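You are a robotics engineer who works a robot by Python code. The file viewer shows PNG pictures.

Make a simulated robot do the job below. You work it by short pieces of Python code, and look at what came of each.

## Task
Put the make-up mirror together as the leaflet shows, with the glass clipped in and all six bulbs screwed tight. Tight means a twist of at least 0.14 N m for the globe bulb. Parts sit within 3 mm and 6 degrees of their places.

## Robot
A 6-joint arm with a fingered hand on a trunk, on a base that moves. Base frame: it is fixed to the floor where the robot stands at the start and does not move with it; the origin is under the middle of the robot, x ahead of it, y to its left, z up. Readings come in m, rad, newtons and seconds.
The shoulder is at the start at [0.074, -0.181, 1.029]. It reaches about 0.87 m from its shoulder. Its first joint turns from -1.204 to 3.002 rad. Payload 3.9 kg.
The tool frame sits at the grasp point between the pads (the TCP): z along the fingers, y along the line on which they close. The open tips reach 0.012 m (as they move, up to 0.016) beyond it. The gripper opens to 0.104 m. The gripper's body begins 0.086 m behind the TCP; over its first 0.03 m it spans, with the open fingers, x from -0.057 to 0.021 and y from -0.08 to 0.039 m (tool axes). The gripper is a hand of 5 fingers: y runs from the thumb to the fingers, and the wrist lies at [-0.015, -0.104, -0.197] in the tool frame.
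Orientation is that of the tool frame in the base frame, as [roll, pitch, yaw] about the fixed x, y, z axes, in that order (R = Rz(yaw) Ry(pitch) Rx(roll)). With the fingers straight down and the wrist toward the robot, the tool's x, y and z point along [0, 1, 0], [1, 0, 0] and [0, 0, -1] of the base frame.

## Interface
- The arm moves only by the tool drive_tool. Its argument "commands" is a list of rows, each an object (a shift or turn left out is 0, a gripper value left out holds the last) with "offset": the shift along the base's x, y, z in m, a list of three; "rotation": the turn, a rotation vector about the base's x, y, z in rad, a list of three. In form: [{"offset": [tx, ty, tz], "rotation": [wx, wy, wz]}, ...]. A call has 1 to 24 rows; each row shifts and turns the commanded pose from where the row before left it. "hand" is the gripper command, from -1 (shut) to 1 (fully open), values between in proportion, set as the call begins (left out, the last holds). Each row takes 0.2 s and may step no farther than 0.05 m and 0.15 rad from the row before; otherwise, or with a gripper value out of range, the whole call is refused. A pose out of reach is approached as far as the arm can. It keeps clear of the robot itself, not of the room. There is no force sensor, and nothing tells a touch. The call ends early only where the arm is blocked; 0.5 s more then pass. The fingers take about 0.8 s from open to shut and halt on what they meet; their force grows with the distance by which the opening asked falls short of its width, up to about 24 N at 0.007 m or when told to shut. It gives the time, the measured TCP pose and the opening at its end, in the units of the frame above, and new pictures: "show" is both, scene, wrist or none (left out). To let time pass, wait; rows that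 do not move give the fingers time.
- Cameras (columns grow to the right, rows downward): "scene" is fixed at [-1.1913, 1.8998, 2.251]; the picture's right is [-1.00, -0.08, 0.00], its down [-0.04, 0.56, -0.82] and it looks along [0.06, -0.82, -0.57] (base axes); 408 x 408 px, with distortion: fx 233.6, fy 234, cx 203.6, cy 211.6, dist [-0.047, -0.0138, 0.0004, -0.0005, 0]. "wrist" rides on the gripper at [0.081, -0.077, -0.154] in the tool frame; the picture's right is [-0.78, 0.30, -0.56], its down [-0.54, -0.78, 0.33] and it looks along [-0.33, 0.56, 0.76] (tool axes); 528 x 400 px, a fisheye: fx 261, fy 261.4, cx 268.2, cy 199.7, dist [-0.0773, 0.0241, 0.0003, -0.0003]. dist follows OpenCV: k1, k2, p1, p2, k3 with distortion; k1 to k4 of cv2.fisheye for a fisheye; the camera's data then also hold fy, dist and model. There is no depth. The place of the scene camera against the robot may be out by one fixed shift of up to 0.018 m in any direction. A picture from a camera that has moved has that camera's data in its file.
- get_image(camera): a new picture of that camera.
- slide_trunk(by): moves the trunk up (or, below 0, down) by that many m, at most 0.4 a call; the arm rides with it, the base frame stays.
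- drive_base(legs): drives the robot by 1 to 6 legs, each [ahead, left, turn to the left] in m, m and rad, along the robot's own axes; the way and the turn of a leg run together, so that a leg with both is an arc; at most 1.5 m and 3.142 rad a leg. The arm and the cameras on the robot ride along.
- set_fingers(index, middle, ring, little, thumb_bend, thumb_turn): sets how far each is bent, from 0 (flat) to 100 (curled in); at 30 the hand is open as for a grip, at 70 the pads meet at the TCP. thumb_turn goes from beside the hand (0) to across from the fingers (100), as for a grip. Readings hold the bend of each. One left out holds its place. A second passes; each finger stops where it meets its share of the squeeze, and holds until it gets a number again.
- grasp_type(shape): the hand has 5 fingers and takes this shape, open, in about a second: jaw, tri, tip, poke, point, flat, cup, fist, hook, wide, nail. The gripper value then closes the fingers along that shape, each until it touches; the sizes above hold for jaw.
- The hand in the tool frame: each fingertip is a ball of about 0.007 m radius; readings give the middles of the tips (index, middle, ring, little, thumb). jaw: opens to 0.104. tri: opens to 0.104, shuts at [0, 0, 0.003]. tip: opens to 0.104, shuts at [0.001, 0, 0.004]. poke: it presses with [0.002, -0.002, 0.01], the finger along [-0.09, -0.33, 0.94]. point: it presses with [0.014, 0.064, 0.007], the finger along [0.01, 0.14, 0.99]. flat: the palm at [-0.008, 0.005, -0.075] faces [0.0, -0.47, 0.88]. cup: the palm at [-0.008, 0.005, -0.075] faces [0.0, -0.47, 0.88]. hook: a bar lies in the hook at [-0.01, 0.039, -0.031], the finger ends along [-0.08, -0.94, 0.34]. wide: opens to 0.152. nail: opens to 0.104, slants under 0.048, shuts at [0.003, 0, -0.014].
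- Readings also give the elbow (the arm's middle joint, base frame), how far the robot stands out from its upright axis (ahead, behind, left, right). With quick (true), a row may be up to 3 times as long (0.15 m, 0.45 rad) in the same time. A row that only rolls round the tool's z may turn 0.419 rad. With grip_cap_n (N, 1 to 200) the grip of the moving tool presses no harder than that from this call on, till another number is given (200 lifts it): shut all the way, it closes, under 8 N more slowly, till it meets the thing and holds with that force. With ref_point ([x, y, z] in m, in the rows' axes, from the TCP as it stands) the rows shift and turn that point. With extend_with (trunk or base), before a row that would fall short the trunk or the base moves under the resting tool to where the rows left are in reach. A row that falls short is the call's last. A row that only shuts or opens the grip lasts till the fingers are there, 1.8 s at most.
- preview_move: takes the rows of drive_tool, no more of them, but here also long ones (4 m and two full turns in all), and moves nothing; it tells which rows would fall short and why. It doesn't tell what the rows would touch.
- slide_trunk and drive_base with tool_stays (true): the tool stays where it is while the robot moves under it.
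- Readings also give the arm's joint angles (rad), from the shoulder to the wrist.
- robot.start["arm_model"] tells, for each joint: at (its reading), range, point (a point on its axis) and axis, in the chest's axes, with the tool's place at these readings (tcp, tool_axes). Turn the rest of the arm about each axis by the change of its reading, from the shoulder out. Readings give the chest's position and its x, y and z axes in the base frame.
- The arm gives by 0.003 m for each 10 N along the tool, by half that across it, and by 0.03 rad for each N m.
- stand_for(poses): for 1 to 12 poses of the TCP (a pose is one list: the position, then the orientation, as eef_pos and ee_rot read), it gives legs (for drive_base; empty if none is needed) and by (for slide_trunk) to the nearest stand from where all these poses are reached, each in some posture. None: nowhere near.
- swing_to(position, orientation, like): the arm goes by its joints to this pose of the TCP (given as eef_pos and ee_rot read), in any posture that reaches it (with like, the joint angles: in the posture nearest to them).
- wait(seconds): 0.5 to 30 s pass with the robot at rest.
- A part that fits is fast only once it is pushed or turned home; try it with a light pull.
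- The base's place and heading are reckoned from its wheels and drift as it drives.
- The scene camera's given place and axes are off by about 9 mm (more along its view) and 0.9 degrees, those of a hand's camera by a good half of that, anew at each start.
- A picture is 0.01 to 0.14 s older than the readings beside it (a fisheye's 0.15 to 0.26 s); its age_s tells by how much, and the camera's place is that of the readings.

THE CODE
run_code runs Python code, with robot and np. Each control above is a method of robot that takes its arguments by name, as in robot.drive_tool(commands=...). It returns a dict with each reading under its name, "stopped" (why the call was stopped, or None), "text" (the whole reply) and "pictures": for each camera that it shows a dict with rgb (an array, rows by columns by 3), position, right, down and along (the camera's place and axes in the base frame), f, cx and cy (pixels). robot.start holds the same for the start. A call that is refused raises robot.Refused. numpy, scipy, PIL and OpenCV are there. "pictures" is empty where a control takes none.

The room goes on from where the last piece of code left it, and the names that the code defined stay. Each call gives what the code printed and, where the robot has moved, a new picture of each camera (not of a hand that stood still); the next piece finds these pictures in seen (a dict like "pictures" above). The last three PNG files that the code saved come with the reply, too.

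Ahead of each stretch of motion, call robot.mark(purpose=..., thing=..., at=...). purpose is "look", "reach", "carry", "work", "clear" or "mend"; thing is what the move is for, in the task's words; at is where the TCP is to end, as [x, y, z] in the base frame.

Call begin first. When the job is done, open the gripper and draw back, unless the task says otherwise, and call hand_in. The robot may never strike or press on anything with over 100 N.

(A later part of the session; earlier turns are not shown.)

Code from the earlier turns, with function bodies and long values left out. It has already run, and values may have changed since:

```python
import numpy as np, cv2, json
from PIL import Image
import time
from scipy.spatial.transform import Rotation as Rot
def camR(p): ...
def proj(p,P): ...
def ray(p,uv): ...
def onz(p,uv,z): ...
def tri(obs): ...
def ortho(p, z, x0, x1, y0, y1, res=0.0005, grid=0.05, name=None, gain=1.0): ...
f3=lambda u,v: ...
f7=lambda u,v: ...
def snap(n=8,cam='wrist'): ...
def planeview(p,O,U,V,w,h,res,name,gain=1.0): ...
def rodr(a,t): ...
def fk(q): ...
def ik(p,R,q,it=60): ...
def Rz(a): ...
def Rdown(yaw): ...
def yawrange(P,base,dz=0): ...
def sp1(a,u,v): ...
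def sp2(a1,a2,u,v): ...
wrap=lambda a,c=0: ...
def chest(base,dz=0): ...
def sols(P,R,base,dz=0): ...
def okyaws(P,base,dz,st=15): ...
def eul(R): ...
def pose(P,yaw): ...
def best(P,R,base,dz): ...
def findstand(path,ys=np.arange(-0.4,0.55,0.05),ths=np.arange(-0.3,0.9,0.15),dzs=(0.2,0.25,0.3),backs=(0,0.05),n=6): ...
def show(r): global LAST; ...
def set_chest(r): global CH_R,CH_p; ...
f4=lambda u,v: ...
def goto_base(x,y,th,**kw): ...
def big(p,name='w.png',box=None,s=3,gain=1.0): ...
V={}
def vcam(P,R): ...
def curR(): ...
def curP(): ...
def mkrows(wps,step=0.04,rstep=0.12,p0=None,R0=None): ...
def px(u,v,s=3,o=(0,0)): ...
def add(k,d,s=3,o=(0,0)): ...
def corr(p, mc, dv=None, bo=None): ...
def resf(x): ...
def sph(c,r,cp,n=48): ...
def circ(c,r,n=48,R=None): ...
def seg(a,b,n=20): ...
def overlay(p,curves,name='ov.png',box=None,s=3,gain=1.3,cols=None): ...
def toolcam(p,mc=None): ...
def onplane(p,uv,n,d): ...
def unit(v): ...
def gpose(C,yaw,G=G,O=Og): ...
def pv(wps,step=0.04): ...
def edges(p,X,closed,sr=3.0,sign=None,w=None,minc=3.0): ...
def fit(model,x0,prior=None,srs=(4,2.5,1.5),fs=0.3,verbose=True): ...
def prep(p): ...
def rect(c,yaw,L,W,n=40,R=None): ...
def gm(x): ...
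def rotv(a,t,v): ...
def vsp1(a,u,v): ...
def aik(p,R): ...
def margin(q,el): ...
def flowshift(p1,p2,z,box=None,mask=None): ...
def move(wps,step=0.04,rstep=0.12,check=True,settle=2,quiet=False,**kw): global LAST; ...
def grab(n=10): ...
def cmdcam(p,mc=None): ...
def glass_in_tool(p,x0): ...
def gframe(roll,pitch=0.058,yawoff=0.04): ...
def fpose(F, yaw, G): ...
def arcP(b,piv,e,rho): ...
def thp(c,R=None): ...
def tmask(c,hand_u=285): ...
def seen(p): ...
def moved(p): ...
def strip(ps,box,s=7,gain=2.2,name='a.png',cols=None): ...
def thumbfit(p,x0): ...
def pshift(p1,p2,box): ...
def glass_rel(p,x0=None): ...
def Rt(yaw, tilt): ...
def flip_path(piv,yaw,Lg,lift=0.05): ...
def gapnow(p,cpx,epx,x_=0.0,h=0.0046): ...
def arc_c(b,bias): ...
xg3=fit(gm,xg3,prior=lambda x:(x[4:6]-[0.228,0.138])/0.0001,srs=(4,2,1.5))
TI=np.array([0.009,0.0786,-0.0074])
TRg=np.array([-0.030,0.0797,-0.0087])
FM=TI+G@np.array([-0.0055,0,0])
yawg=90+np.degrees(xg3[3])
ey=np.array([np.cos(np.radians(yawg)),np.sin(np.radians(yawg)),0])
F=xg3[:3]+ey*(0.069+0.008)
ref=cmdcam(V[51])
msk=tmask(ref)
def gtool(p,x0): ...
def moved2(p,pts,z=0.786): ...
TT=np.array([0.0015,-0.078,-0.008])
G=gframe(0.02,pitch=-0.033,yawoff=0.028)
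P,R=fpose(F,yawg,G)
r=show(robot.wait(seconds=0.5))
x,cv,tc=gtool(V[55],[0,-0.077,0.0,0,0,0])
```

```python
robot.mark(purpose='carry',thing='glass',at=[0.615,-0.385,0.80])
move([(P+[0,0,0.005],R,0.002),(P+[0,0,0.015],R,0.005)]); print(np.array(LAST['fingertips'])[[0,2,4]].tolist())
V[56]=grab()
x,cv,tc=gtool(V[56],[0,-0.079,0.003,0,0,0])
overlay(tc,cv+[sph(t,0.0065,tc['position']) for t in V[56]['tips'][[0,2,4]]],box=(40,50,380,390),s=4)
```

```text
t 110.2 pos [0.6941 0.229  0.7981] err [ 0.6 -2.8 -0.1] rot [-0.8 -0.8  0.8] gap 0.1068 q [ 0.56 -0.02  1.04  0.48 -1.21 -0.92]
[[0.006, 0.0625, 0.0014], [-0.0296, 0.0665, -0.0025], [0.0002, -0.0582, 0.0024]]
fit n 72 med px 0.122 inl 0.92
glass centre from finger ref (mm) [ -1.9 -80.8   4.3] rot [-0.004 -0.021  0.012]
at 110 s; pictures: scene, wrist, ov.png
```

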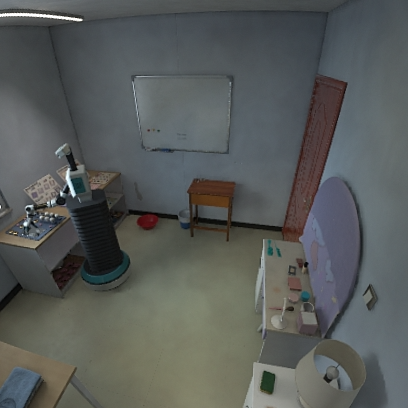

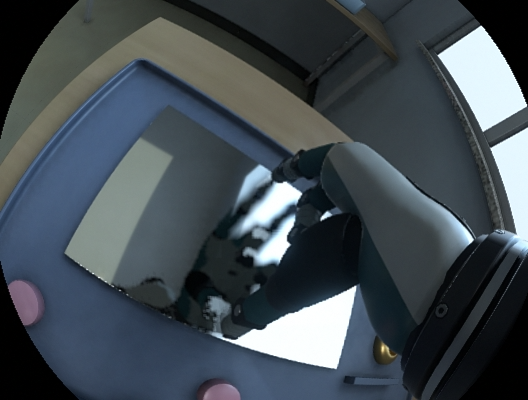

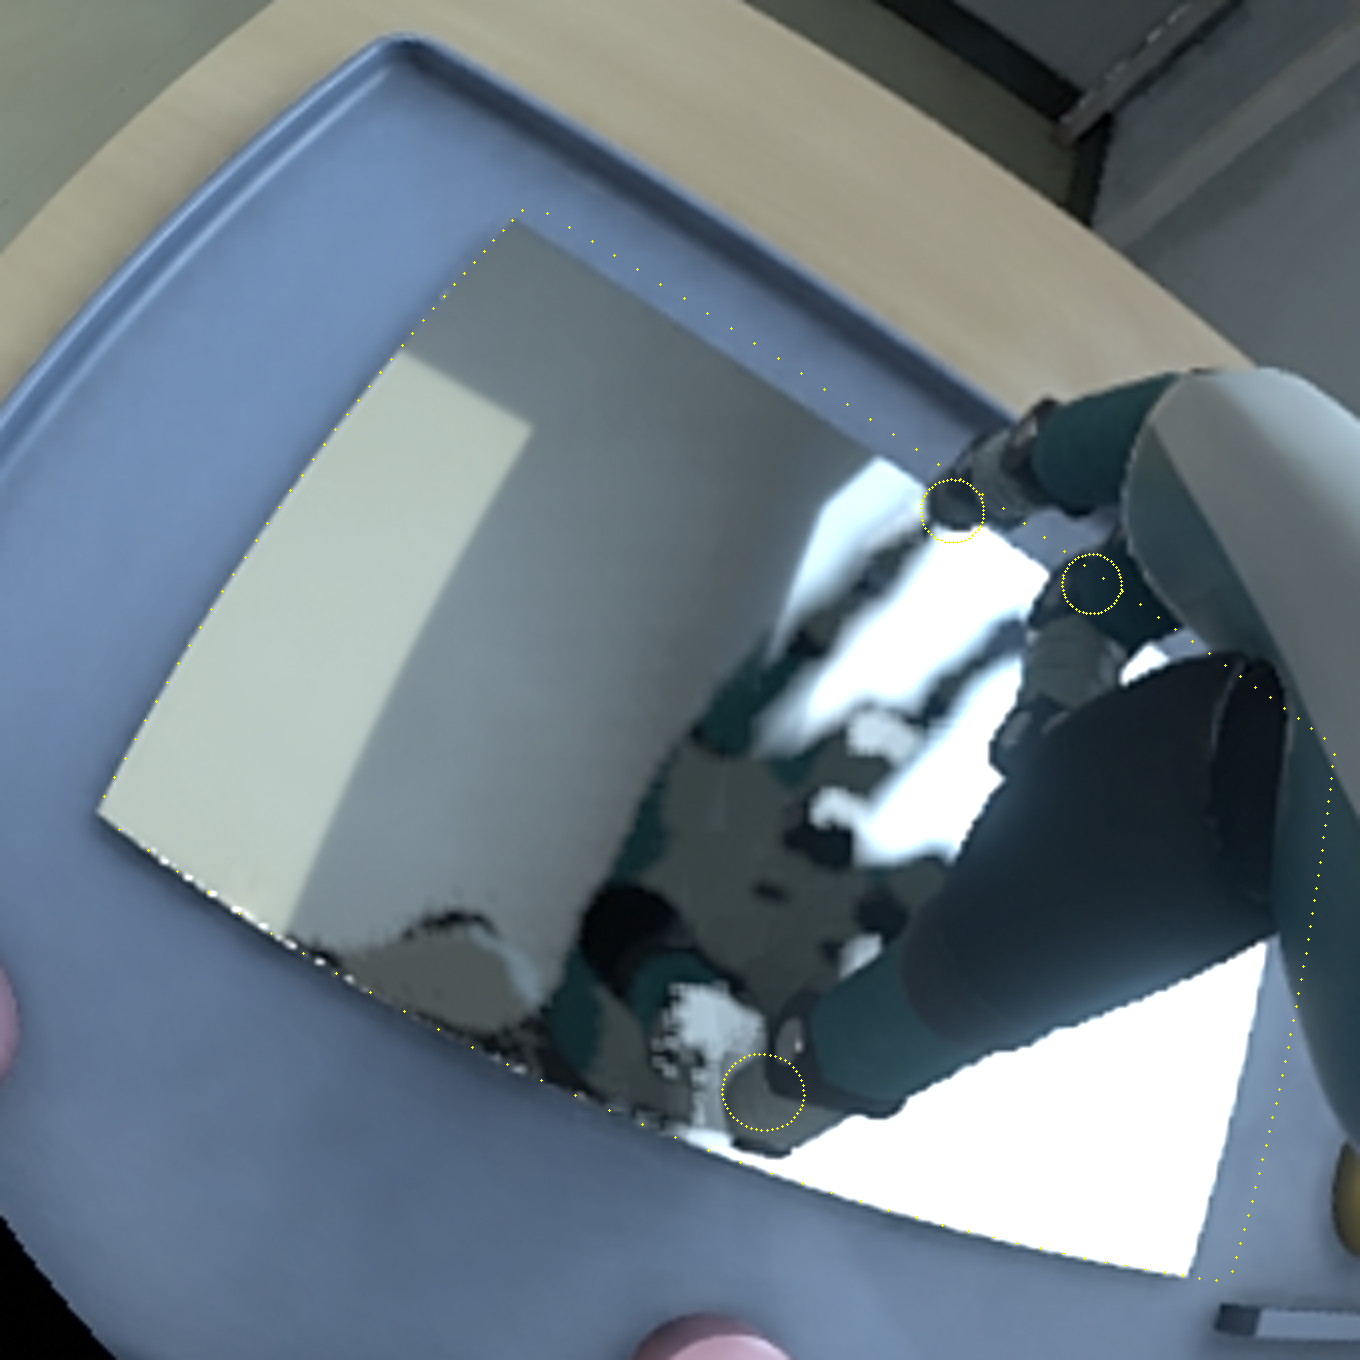

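```python
for k in (51,55,56):
    cs=[cmdcam(V[k])]
    x_=fit(gm,xg3,prior=lambda x:(x[4:6]-[0.228,0.138])/0.0001,srs=(6,3,1.5),verbose=False); 
    c=cs[0]; 
    # tray corner as reference
    print(k,x_[:3],np.degrees(x_[3]))
ims=[ortho(cmdcam(V[k]),z,0.52,0.70,0.10,0.38,res=0.0003,grid=0.02,gain=1.7) for k,z in ((51,0.790),(56,0.790))]
Image.fromarray(np.vstack(ims)).save('a.png')
```

```text
51 [0.6931 0.2339 0.7903] -10.228947214373253
55 [0.6927 0.232  0.7865] -10.103851363228221
56 [0.6922 0.2304 0.791 ] -10.594631904143856
at 110 s; pictures: a.png
```

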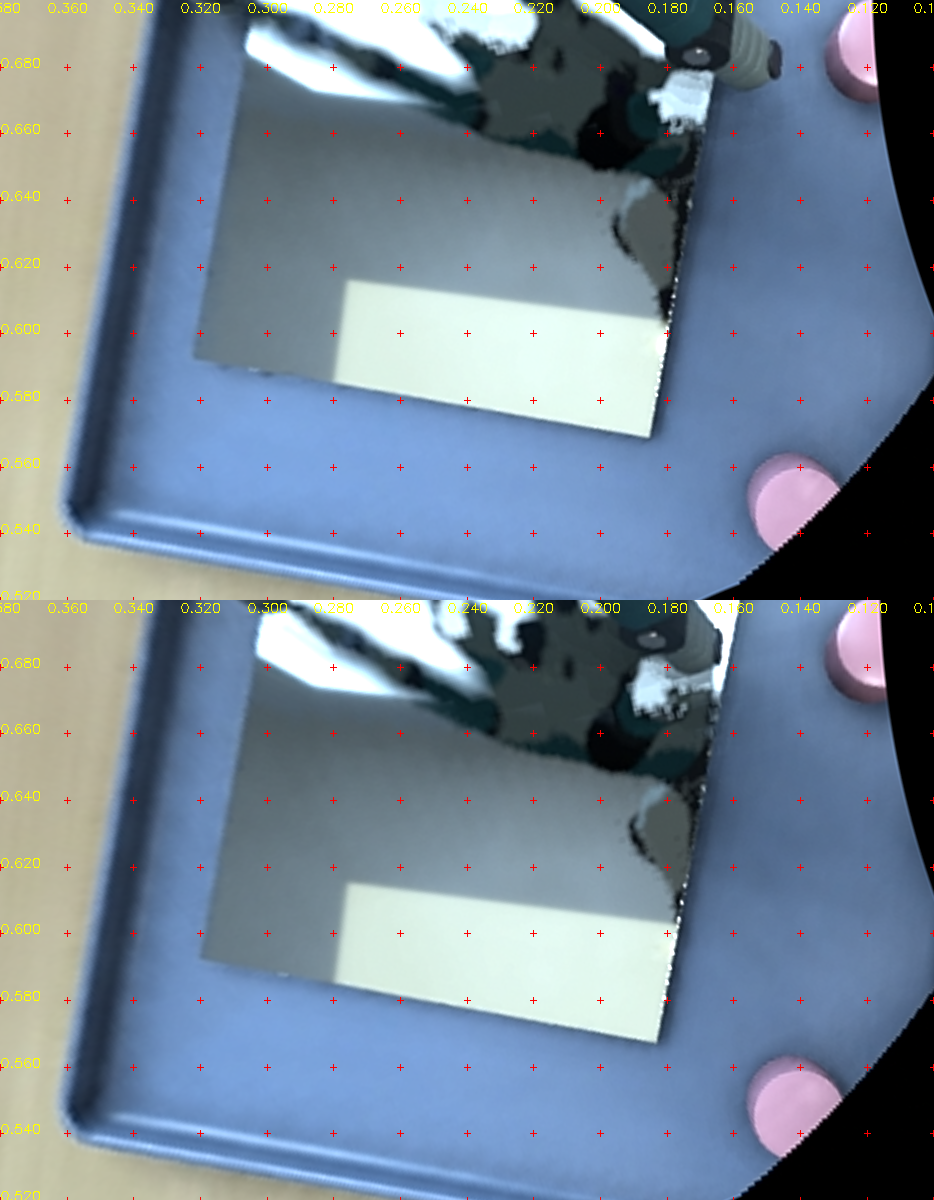

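```python
r=robot.get_image(camera='scene'); ps=r['pictures']['scene']
r2=robot.get_image(camera='wrist'); pw=r2['pictures']['wrist']
from PIL import Image
Image.fromarray(ps['rgb']).resize((1224,1224),Image.LANCZOS).save('s.png')
Image.fromarray(pw['rgb']).resize((1320,1000),Image.LANCZOS).save('w.png')
print(r2['text'])
print({k:v for k,v in r2.items() if k not in ('pictures','text')})
import os; print(os.getcwd(), sorted(os.listdir('.'))[:100])
```

```text
taken
{'stopped': None, 'taken': ''}
/workdir/runs/start0 ['.link', '.mark', '.new', '.shown', 'a.png', 'b.png', 'l0.png', 'leaf.png', 'now.json', 'o.png', 'o1.png', 'o2.png', 'ov.png', 'pics', 'printed.txt', 's.png', 's0.png', 'v1.png', 'v3.png', 'v4.png', 'w.png', 'w0.png', 'w1.png']
at 110 s; pictures: s.png, w.png
```

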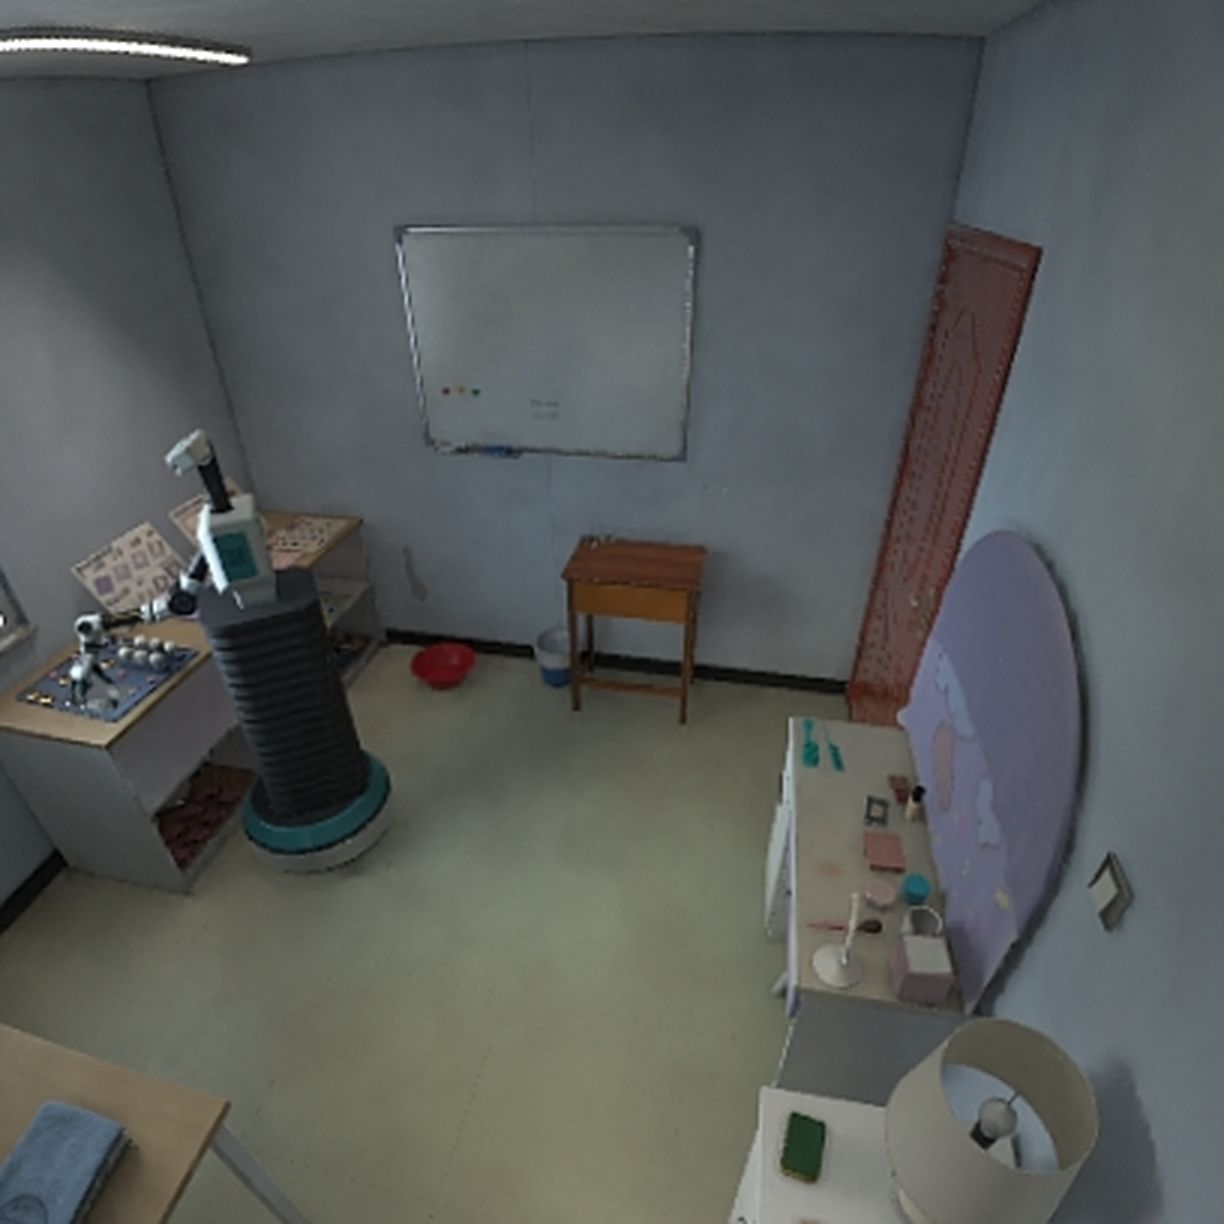

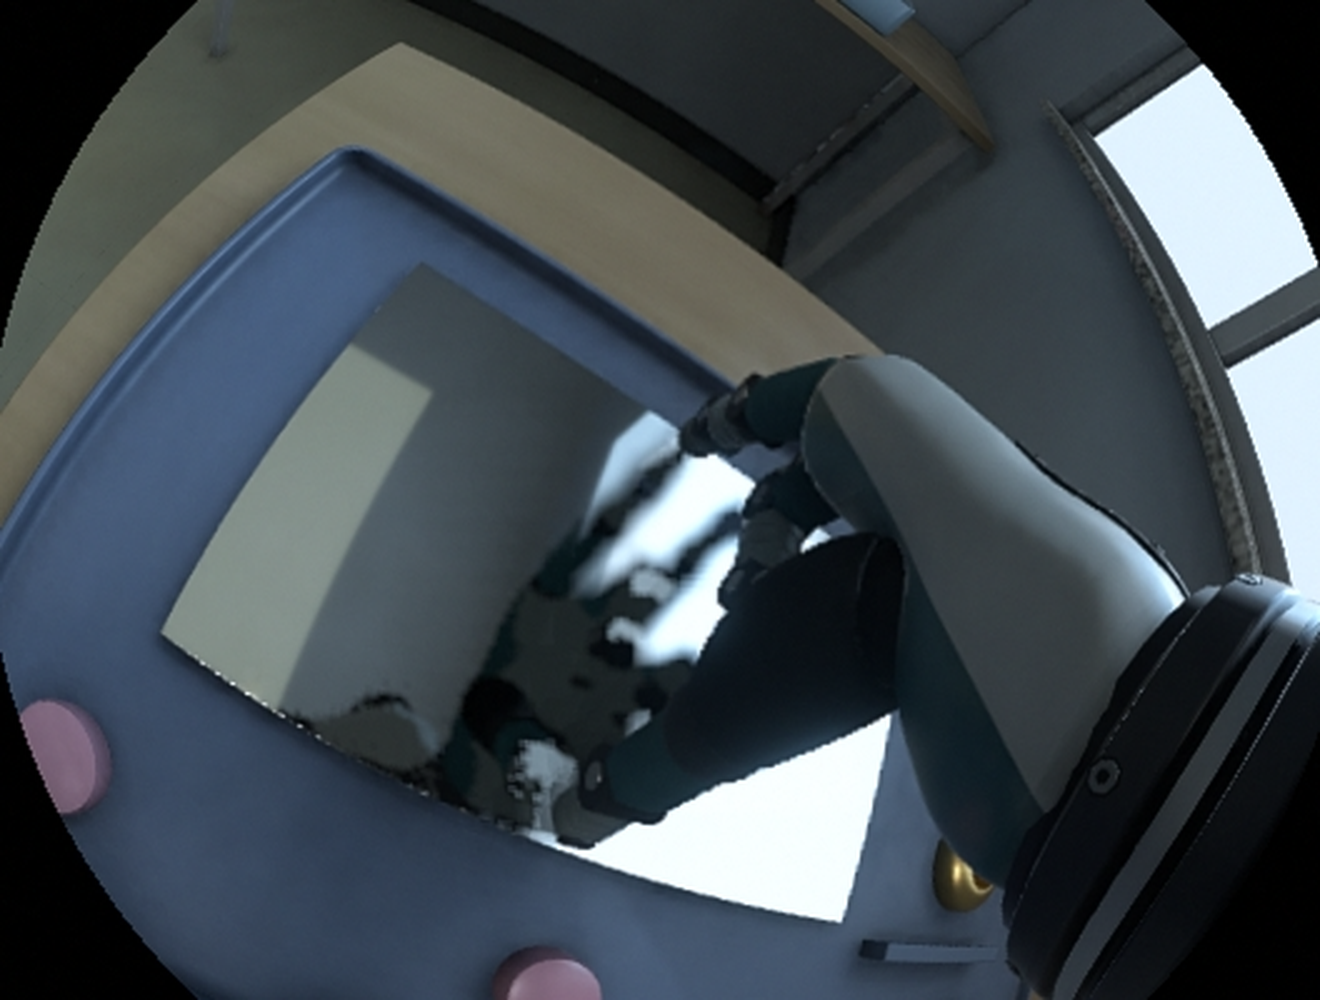

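View /workdir/runs/start0/leaf.png

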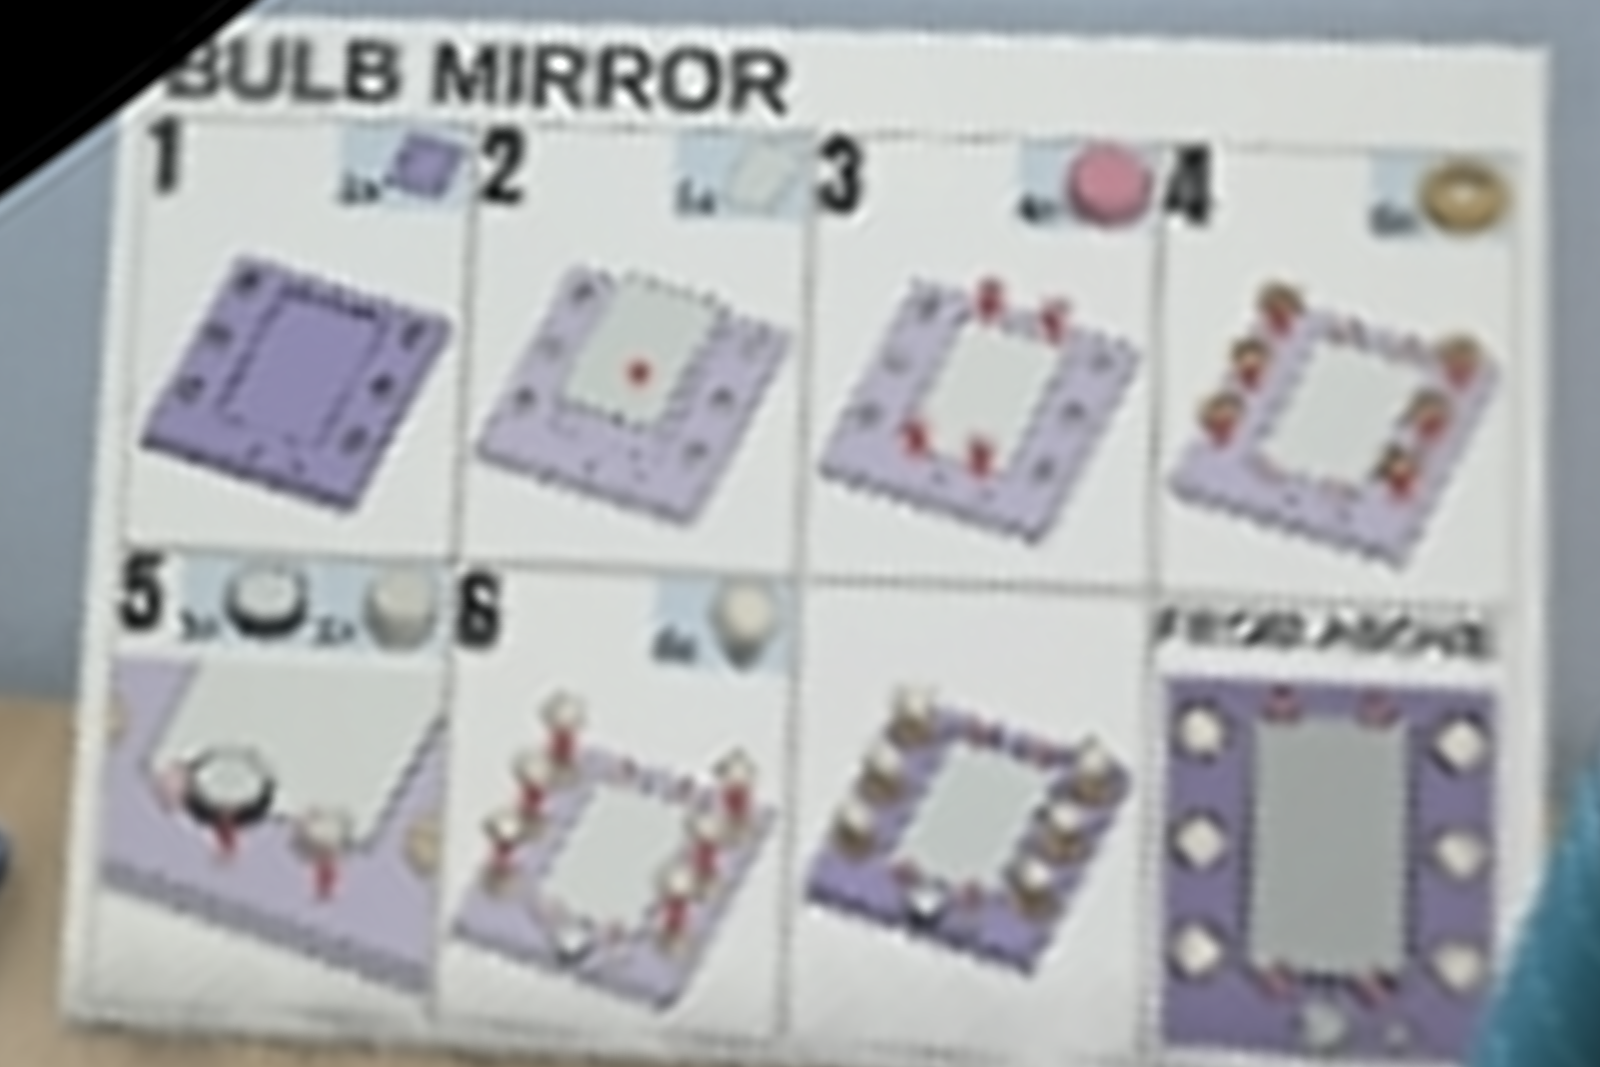

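```python
import inspect
print(LAST['text'][:3000])
print(len(V), [ (i,np.round(v['tcp'],3).tolist()) for i,v in (V.items() if isinstance(V,dict) else enumerate(V)) if isinstance(v,dict) and 'tcp' in v][:70])
```

```text
time: 110.2
eef_pos: [0.6941, 0.229, 0.7981]
ee_rot: [-3.121, -0.032, 2.942]
finger_gap: 0.1068
shape: fingers
bend: [28.0, 93.0, 26.0, 96.0, 21.0, 98.0]
fingertips: [[0.006, 0.0625, 0.0014], [-0.0091, -0.0046, -0.0472], [-0.0296, 0.0665, -0.0025], [-0.0363, -0.0077, -0.061], [0.0002, -0.0582, 0.0024]]
joint angles: [0.562, -0.023, 0.0, 1.037, 0.483, -1.208, -0.918]
elbow: [0.4055, 0.0213, 1.0546]
joints allow a turn about the tool's z of: [0.698, -0.349]
trunk travel left (down, up): [-0.419, 0.038]
robot x, y, heading: [0.1342, 0.0639, 0.517]
stands out: [0.646, 0.326, 0.284, 0.286]
chest position: [0.1124, 0.0497, 1.317]
chest axes: [[0.8679, 0.4968, -0.0061], [-0.4968, 0.8679, 0.0018], [0.0062, 0.0015, 1.0]]
57 [(1, [0.581, -0.177, 1.367]), (2, [0.7, -0.309, 0.981]), (3, [0.721, -0.019, 0.954]), (4, [0.71, 0.208, 0.931]), (5, [0.71, 0.209, 0.931]), (6, [0.71, 0.209, 0.931]), (7, [0.71, 0.208, 0.931]), (8, [0.678, 0.225, 0.821]), (9, [0.678, 0.22, 0.797]), (10, [0.677, 0.22, 0.791]), (11, [0.677, 0.221, 0.79]), (12, [0.678, 0.22, 0.788]), (13, [0.679, 0.22, 0.785]), (14, [0.679, 0.224, 0.785]), (15, [0.679, 0.224, 0.783]), (16, [0.679, 0.224, 0.782]), (17, [0.68, 0.222, 0.784]), (18, [0.679, 0.223, 0.796]), (19, [0.672, 0.206, 0.798]), (20, [0.673, 0.205, 0.815]), (21, [0.672, 0.193, 0.788]), (22, [0.675, 0.179, 0.816]), (23, [0.676, 0.178, 0.787]), (24, [0.676, 0.178, 0.78]), (25, [0.676, 0.178, 0.78]), (26, [0.677, 0.177, 0.777]), (27, [0.68, 0.192, 0.777]), (28, [0.68, 0.196, 0.777]), (29, [0.679, 0.198, 0.787]), (30, [0.679, 0.196, 0.791]), (31,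 [0.679, 0.193, 0.788]), (32, [0.679, 0.192, 0.784]), (33, [0.678, 0.191, 0.784]), (34, [0.68, 0.203, 0.782]), (35, [0.68, 0.205, 0.791]), (36, [0.677, 0.203, 0.817]), (37, [0.68, 0.22, 0.809]), (38, [0.681, 0.226, 0.802]), (39, [0.683, 0.231, 0.801]), (40, [0.683, 0.233, 0.799]), (41, [0.685, 0.246, 0.846]), (42, [0.694, 0.27, 0.806]), (43, [0.695, 0.27, 0.804]), (44, [0.694, 0.259, 0.804]), (45, [0.699, 0.289, 0.804]), (46, [0.699, 0.292, 0.797]), (47, [0.699, 0.281, 0.798]), (48, [0.691, 0.248, 0.83]), (49, [0.692, 0.227, 0.823]), (50, [0.692, 0.227, 0.823]), (51, [0.694, 0.23, 0.79]), (52, [0.694, 0.231, 0.785]), (53, [0.694, 0.23, 0.782]), (54, [0.694, 0.231, 0.784]), (55, [0.694, 0.232, 0.786]), (56, [0.694, 0.229, 0.798])]
at 110 s; pictures: none, as the robot has not moved
```

```python
np.set_printoptions(linewidth=200,suppress=True,precision=4)
print(V[56].keys())
for i in range(8,57):
    v=V[i]
    T=np.array(v['tips']); Wd=v['tcp']+T@v['R'].T
    print(i,'tcp',np.round(v['tcp'],4),'zax',np.round(v['R'][:,2],2),'idx',np.round(Wd[0],4),'mid',np.round(Wd[1],4),'ring',np.round(Wd[2],4),'th',np.round(Wd[4],4),'d',round(np.linalg.norm(T[0]-T[4]),4),'cmdz',np.round(v['cp'][2],4))
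import time; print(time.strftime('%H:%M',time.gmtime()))
```

```text
dict_keys(['position', 'right', 'down', 'along', 'f', 'cx', 'cy', 'fy', 'dist', 'model', 'age_s', 'rgb', 'tcp', 'R', 'base', 'tips', 'q', 'cp', 'cR'])
Traceback (most recent call last):
  File "code78", line 6, in <module>
    print(i,'tcp',np.round(v['tcp'],4),'zax',np.round(v['R'][:,2],2),'idx',np.round(Wd[0],4),'mid',np.round(Wd[1],4),'ring',np.round(Wd[2],4),'th',np.round(Wd[4],4),'d',round(np.linalg.norm(T[0]-T[4]),4),'cmdz',np.round(v['cp'][2],4))
                                                                                                                                                                                                                            ~^^^^^^
KeyError: 'cp'
at 110 s; pictures: none, as the robot has not moved
```

```python
for i in range(8,57):
    v=V[i]
    if 'tips' not in v: print(i,'no tips',np.round(v['tcp'],4)); continue
    T=np.array(v['tips']); Wd=v['tcp']+T@v['R'].T
    print(i,'tcp',np.round(v['tcp'],4),'zax',np.round(v['R'][:,2],2),'idx',np.round(Wd[0],4),'ring',np.round(Wd[2],4),'th',np.round(Wd[4],4),'d',round(np.linalg.norm(T[0]-T[4]),4),'cmdz',np.round(v['cp'][2],4) if 'cp' in v else None)
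print(robot.start['text'][:2500])
```

```text
0.1568 cmdz None
10 tcp [0.6773 0.2202 0.7914] zax [ 0.1  -0.1  -0.99] idx [0.6965 0.3006 0.8003] ring [0.7279 0.2929 0.8069] th [0.6517 0.1503 0.802 ] d 0.1568 cmdz None
11 tcp [0.6773 0.221  0.7899] zax [ 0.1  -0.1  -0.99] idx [0.6965 0.3014 0.7985] ring [0.728  0.2937 0.8051] th [0.6517 0.1512 0.8007] d 0.1568 cmdz 0.7892
12 tcp [0.6782 0.2199 0.7884] zax [ 0.09 -0.1  -0.99] idx [0.6975 0.3003 0.797 ] ring [0.7289 0.2926 0.8036] th [0.6526 0.1501 0.7992] d 0.1568 cmdz 0.7872
13 tcp [0.6786 0.2198 0.7854] zax [ 0.09 -0.1  -0.99] idx [0.6979 0.3002 0.794 ] ring [0.7293 0.2925 0.8006] th [0.653  0.15   0.7962] d 0.1568 cmdz 0.7852
14 tcp [0.679  0.2244 0.7847] zax [ 0.1  -0.1  -0.99] idx [0.6984 0.3048 0.7934] ring [0.7298 0.297  0.8   ] th [0.6533 0.1546 0.7954] d 0.1568 cmdz 0.7832
15 tcp [0.6792 0.2237 0.7826] zax [ 0.1  -0.1  -0.99] idx [0.6986 0.3041 0.7913] ring [0.73   0.2963 0.7979] th [0.6535 0.1539 0.7933] d 0.1568 cmdz 0.7812
16 tcp [0.679  0.2243 0.7823] zax [ 0.1  -0.09 -0.99] idx [0.6978 0.3046 0.7914] ring [0.7297 0.2969 0.798 ] th [0.6533 0.1544 0.7927] d 0.1566 cmdz 0.7797
17 tcp [0.6796 0.2216 0.7841] zax [ 0.1  -0.1  -0.99] idx [0.6998 0.3024 0.793 ] ring [0.7301 0.2945 0.7992] th [0.6605 0.1599 0.7902] d 0.1479 cmdz 0.7797
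18 tcp [0.6787 0.223  0.7955] zax [ 0.09 -0.1  -0.99] idx [0.6986 0.3031 0.8033] ring [0.7295 0.2957 0.8106] th [0.6666 0.182  0.7934] d 0.1257 cmdz 0.7937
19 tcp [0.6719 0.2058 0.798 ] zax [ 0.1  -0.1  -0.99] idx [0.6921 0.2858 0.8061] ring [0.7229 0.2783 0.8134] th [0.661  0.1794 0.7935] d 0.1116 cmdz 0.7917
20 tcp [0.6734 0.2049 0.8153] zax [ 0.09 -0.1  -0.99] idx [0.6935 0.285  0.8235] ring [0.7244 0.2774 0.8307] th [0.648  0.139  0.8226] d 0.1529 cmdz 0.8137
21 tcp [0.6721 0.1932 0.7877] zax [ 0.04 -0.1  -0.99] idx [0.6884 0.2743 0.7941] ring [0.72   0.2684 0.7994] th [0.6506 0.1231 0.7987] d 0.1559 cmdz 0.785
22 tcp [0.6748 0.1793 0.8158] zax [ 0.   -0.01 -1.  ] idx [0.6757 0.1968 0.8282] ring [0.697  0.1674 0.8706] th [0.668  0.1624 0.8306] d 0.0354 cmdz 0.815
23 tcp [0.676  0.1779 0.7868] zax [ 0.01  0.04 -1.  ] idx [0.6815 0.2674 0.8105] ring [0.6984 0.1645 0.8412] th [0.6698 0.1601 0.8008] d 0.1084 cmdz 0.7852
24 tcp [0.6764 0.1785 0.7802] zax [ 0.01  0.04 -1.  ] idx [0.6832 0.2778 0.8108] ring [0.6988 0.1651 0.8346] th [0.6702 0.1607 0.7942] d 0.119 cmdz 0.7792
25 tcp [0.6764 0.1785 0.7804] zax [ 0.01  0.04 -1.  ] idx [0.6823 0.2742 0.8089] ring [0.6988 0.1651 0.8348] th [0.6702 0.1607 0.7944] d 0.115 cmdz 0.7792
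26 tcp [0.6774 0.1768 0.7773] zax [ 0.01  0.04 -1.  ] idx [0.6834 0.2725 0.8055] ring [0.6998 0.1635 0.8317] th [0.6712 0.159  0.7913] d 0.115 cmdz 0.7767
27 tcp [0.6798 0.1917 0.7774] zax [ 0.01  0.04 -1.  ] idx [0.6858 0.2874 0.8056] ring [0.7022 0.1784 0.8318] th [0.6743 0.1717 0.7917] d 0.1172 cmdz 0.7757
28 tcp [0.6796 0.1958 0.777 ] zax [ 0.01  0.03 -1.  ] idx [0.6855 0.2916 0.8051] ring [0.7019 0.1826 0.8314] th [0.673  0.1738 0.7913] d 0.1192 cmdz 0.7757
29 tcp [0.6787 0.198  0.7874] zax [ 0.01  0.04 -1.  ] idx [0.6845 0.2937 0.8158] ring [0.701  0.1846 0.8418] th [0.6731 0.1799 0.8014] d 0.1153 cmdz 0.7857
30 tcp [0.679  0.1963 0.7911] zax [ 0.04  0.23 -0.97] idx [0.6791 0.2137 0.8088] ring [0.6999 0.1731 0.8427] th [0.6734 0.1723 0.8012] d 0.0425 cmdz 0.7901
31 tcp [0.6788 0.1927 0.7875] zax [ 0.04  0.23 -0.97] idx [0.679  0.2102 0.8052] ring [0.6997 0.1695 0.8391] th [0.6731 0.1688 0.7976] d 0.0425 cmdz 0.7865
32 tcp [0.6788 0.1915 0.784 ] zax [ 0.04  0.23 -0.97] idx [0.6789 0.2089 0.8017] ring [0.6997 0.1683 0.8356] th [0.6732 0.1675 0.7941] d 0.0425 cmdz 0.784
33 tcp [0.6783 0.1911 0.7838] zax [ 0.04  0.23 -0.97] idx [0.6785 0.2086 0.8015] ring [0.6991 0.168  0.8355] th [0.6726 0.1672 0.794 ] d 0.0425 cmdz 0.7815
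34 tcp [0.6803 0.2027 0.782 ] zax [ 0.04  0.22 -0.97] idx [0.6804 0.2202 0.7996] ring [0.7011 0.1798 0.8338] th [0.6746 0.1788 0.7923] d 0.0425 cmdz 0.7805
35 tcp [0.6801 0.2048 0.791 ] zax [ 0.04  0.23 -0.97] idx [0.6803 0.2222 0.8087] ring [0.7011 0.1816 0.8426] th [0.6745 0.1808 0.8011] d 0.0425 cmdz 0.7895
36 tcp [0.6771 0.2027 0.8171] zax [ 0.03  0.17 -0.98] idx [0.683  0.2398 0.8193] ring [0.6985 0.1826 0.8698] th [0.6714 0.1664 0.8077] d 0.0752 cmdz 0.8153
37 tcp [0.6801 0.2197 0.8088] zax [ 0.02  0.13 -0.99] idx [0.6885 0.2694 0.8117] ring [0.7022 0.2018 0.862 ] th [0.6718 0.1698 0.7989] d 0.1018 cmdz 0.8091
38 tcp [0.6807 0.2261 0.8015] zax [ 0.02  0.13 -0.99] idx [0.6891 0.2758 0.8042] ring [0.7028 0.2083 0.8547] th [0.6723 0.1761 0.7918] d 0.1018 cmdz 0.8006
39 tcp [0.6827 0.2313 0.8014] zax [ 0.02  0.13 -0.99] idx [0.6912 0.281  0.804 ] ring [0.7044 0.2136 0.8548] th [0.6737 0.1811 0.7917] d 0.1021 cmdz 0.8012
40 tcp [0.6834 0.2333 0.7994] zax [ 0.02  0.11 -0.99] idx [0.6921 0.283  0.8011] ring [0.705  0.2165 0.8531] th [0.674  0.1837 0.7909] d 0.1014 cmdz 0.7902
41 tcp [0.685  0.2465 0.8459] zax [ 0.02  0.13 -0.99] idx [0.6933 0.2962 0.8487] ring [0.7067 0.2287 0.8993] th [0.6767 0.1971 0.8344] d 0.1015 cmdz 0.8456
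42 tcp [0.6941 0.27   0.8064] zax [ 0.02  0.13 -0.99] idx [0.7024 0.3197 0.8092] ring [0.7158 0.2522 0.8598] th [0.6858 0.2206 0.7949] d 0.1015 cmdz 0.8079
43 tcp [0.6954 0.2701 0.8038] zax [ 0.03  0.11 -0.99] idx [0.704  0.3198 0.8058] ring [0.717  0.2531 0.8575] th [0.6859 0.2196 0.7953] d 0.1023 cmdz 0.7954
44 tcp [0.6944 0.2592 0.8043] zax [ 0.03  0.12 -0.99] idx [0.7029 0.3089 0.8066] ring [0.7158 0.2419 0.858 ] th [0.6881 0.2073 0.7947] d 0.1033 cmdz 0.7954
45 tcp [0.6989 0.2886 0.8035] zax [ 0.03  0.13 -0.99] idx [0.7073 0.3383 0.8063] ring [0.7206 0.2708 0.8569] th [0.6856 0.2161 0.798 ] d 0.1244 cmdz 0.8029
46 tcp [0.6993 0.2919 0.7972] zax [ 0.02  0.11 -0.99] idx [0.7077 0.3416 0.7992] ring [0.721  0.2749 0.8509] th [0.6857 0.2194 0.7937] d 0.1243 cmdz 0.7909
47 tcp [0.6988 0.2806 0.7985] zax [ 0.03  0.11 -0.99] idx [0.7074 0.3303 0.8005] ring [0.7204 0.2635 0.8522] th [0.686  0.2127 0.7931] d 0.1197 cmdz 0.7909
48 tcp [0.6914 0.2482 0.8305] zax [ 0.02  0.13 -0.99] idx [0.6998 0.2979 0.8333] ring [0.7132 0.2304 0.8839] th [0.6827 0.1827 0.8226] d 0.1169 cmdz 0.8299
49 tcp [0.6918 0.2273 0.8228] zax [-0.   -0.05 -1.  ] idx [0.6974 0.3095 0.8276] ring [0.7321 0.2883 0.8249] th [0.678  0.1528 0.8322] d 0.1579 cmdz 0.822
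50 tcp [0.6918 0.2273 0.8229] zax [-0.   -0.05 -1.  ] idx [0.6962 0.3064 0.8263] ring [0.7349 0.3011 0.8278] th [0.6764 0.1516 0.8346] d 0.1563 cmdz 0.822
51 tcp [0.6938 0.2299 0.7899] zax [-0.04 -0.04 -1.  ] idx [0.7003 0.3088 0.7937] ring [0.739  0.3025 0.7939] th [0.6768 0.1545 0.8015] d 0.1563 cmdz 0.7891
52 tcp [0.6936 0.2314 0.7853] zax [-0.04 -0.03 -1.  ] idx [0.7016 0.3089 0.7891] ring [0.7393 0.3034 0.7896] th [0.6764 0.1559 0.7959] d 0.1552 cmdz 0.7821
53 tcp [0.694  0.2302 0.7818] zax [-0.03 -0.03 -1.  ] idx [0.7029 0.3159 0.7913] ring [0.7409 0.3034 0.7871] th [0.6794 0.1568 0.7909] d 0.1608 cmdz 0.7771
54 tcp [0.6938 0.2307 0.7844] zax [-0.03 -0.01 -1.  ] idx [0.6998 0.308  0.7884] ring [0.7395 0.3041 0.7908] th [0.6777 0.1592 0.7917] d 0.1505 cmdz 0.7827
55 tcp [0.6936 0.2317 0.7862] zax [-0.03 -0.01 -1.  ] idx [0.702  0.3074 0.7898] ring [0.7365 0.2998 0.7906] th [0.6781 0.1597 0.7915] d 0.1496 cmdz 0.7827
56 tcp [0.6941 0.229  0.7981] zax [-0.04 -0.01 -1.  ] idx [0.7005 0.2914 0.7956] ring [0.7363 0.2883 0.7983] th [0.6823 0.172  0.7969] d 0.1208 cmdz 0.7982
time: 0.0
eef_pos: [0.3499, -0.3691, 1.0967]
ee_rot: [-3.14, 0.001, 1.573]
finger_gap: 0.1035
shape: jaw
bend: [30.0, 30.0, 30.0, 30.0, 30.0, 97.0]
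fingertips: [[0.0064, 0.0581, 0.0028], [-0.0102, 0.0592, 0.0041], [-0.0284, 0.0591, -0.0003], [-0.0436, 0.0573, -0.0194], [0.0003, -0.0585, 0.0021]]
joint angles: [1.196, 1.77, 0.0, 2.285, 1.915, -1.672, 0.696]
elbow: [0.0395, -0.5058, 1.0937]
trunk travel left (down, up): [-0.149, 0.308]
robot x, y, heading: [-0.0003, 0.0005, -0.001]
stands out: [0.426, 0.284, 0.284, 0.585]
chest position: [0.0367, -0.0047, 1.0381]
chest axes: [[0.9692, 0.0009, -0.2462], [0.0, 1.0, 0.0037], [0.2462, -0.0036, 0.9692]]
at 110 s; pictures: none, as the robot has not moved
```

```python
V[57]=grab() if isinstance(V,dict) else None
c=cmdcam(V[57]); cs=[c]
xg=fit(gm,xg3); print(xg)
ortho(c,0.790,0.48,0.86,0.10,0.42,res=0.0003,grid=0.02,name='o.png',gain=1.6)
big(V[57],'a.png',box=(100,30,330,200),s=6,gain=1.8)
```

```text
fit n 106 med px 0.088 inl 0.92
[ 4.0559  2.6109 -6.086  -0.1852  9.9156  6.0209]
at 110 s; pictures: o.png, a.png
```

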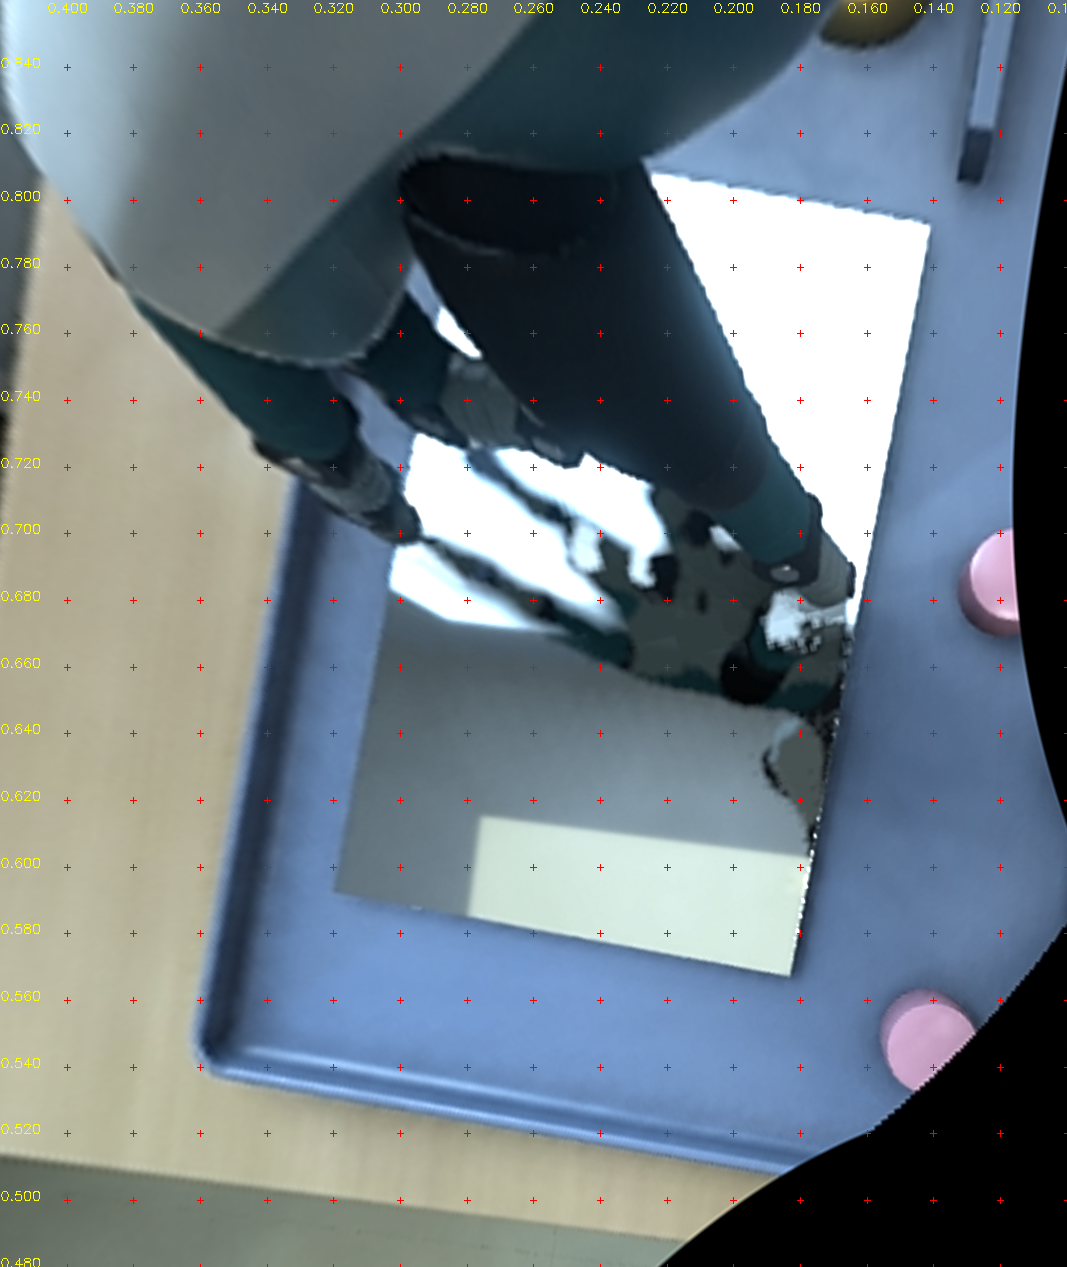

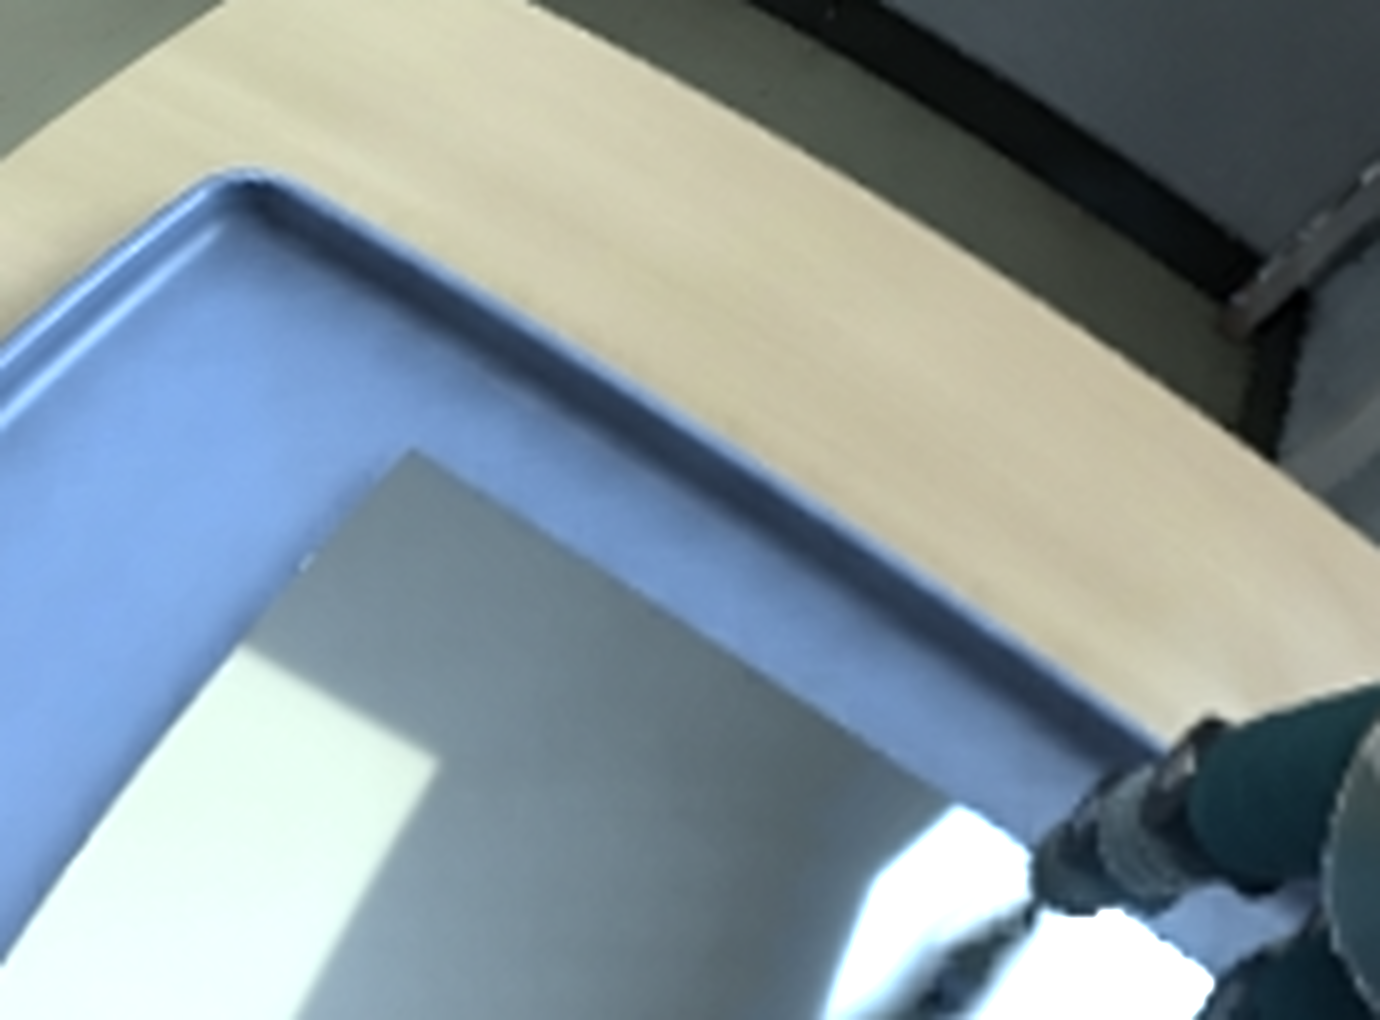

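```python
for i in [9,16,17,18,20,21,45,46,47,48,49,50,51,52,53,54,55,56]:
    v=V[i]; T=np.array(v['tips'])
    print(i,'idx',T[0],'mid',T[1],'ring',T[2],'th',T[4],'ytilt',round(v['R'][2,1],4),'cmd ytilt',round(v['cR'][2,1],4) if 'cR' in v else None,'xtilt',round(v['R'][2,0],4))
def prior_g(x): return np.array([(x[2]-0.790)/0.002,(x[4]-0.228)/0.001,(x[5]-0.138)/0.001])
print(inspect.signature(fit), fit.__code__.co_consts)
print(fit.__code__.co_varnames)
```

```text
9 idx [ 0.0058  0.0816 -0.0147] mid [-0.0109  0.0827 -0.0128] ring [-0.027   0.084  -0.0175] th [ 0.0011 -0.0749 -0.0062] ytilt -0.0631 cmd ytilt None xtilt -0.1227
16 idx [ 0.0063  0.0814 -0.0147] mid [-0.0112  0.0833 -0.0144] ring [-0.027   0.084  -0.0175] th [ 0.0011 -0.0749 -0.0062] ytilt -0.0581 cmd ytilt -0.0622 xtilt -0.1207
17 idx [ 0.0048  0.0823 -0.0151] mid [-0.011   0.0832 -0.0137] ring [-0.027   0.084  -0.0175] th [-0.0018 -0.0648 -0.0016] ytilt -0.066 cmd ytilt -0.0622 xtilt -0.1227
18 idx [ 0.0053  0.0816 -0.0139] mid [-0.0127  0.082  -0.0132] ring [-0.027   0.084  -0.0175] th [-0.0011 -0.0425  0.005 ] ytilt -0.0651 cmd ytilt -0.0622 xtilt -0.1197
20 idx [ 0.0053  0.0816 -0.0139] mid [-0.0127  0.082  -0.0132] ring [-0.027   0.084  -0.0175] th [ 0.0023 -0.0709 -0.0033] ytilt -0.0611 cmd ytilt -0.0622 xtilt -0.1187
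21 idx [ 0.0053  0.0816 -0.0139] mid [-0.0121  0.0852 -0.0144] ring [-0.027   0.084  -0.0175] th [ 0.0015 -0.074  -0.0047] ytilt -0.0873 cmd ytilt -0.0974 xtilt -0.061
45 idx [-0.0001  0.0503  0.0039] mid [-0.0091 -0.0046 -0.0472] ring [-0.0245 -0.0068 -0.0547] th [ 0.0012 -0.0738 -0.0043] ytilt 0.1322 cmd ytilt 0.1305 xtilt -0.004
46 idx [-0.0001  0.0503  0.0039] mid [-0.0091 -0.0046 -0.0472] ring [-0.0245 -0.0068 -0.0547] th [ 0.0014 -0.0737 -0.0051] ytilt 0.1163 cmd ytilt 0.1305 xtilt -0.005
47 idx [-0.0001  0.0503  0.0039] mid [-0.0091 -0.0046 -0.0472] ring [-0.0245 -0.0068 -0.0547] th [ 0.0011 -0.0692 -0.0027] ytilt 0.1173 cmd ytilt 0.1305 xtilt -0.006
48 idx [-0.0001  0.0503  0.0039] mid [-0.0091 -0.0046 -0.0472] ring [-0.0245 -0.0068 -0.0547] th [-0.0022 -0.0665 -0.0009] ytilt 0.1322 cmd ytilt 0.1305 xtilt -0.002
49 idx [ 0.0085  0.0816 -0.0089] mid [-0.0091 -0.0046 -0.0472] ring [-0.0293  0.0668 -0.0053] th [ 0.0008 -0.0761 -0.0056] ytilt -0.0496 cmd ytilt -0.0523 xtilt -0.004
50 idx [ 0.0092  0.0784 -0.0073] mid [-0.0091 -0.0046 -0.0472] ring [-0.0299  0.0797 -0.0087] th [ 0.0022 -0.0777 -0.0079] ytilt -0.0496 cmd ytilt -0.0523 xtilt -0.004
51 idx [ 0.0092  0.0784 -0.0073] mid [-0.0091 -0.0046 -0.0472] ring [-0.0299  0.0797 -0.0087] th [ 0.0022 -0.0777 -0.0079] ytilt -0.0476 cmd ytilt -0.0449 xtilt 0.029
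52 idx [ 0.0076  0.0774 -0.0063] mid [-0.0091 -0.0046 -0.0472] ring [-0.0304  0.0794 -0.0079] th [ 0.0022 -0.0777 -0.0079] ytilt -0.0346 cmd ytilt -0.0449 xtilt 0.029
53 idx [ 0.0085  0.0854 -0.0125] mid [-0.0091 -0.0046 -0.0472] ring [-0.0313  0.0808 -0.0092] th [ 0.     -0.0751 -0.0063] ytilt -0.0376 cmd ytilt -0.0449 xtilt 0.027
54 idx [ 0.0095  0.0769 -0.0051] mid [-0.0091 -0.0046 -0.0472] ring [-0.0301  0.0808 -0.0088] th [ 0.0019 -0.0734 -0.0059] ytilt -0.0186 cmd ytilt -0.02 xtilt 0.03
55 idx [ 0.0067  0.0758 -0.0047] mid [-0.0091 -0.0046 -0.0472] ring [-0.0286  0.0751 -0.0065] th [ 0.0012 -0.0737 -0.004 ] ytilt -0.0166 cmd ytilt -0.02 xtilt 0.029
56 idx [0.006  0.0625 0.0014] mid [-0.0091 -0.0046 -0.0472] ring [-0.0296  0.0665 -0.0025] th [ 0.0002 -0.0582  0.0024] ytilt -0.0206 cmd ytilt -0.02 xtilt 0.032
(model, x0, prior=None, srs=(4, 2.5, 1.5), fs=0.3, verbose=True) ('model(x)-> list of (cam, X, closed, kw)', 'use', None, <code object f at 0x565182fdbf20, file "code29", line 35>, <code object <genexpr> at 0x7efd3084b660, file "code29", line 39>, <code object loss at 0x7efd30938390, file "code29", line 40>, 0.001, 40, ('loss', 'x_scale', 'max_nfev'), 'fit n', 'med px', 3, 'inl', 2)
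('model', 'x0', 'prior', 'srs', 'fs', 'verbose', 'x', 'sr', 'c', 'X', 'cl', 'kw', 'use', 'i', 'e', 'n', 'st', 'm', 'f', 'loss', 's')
at 110 s; pictures: none, as the robot has not moved
```

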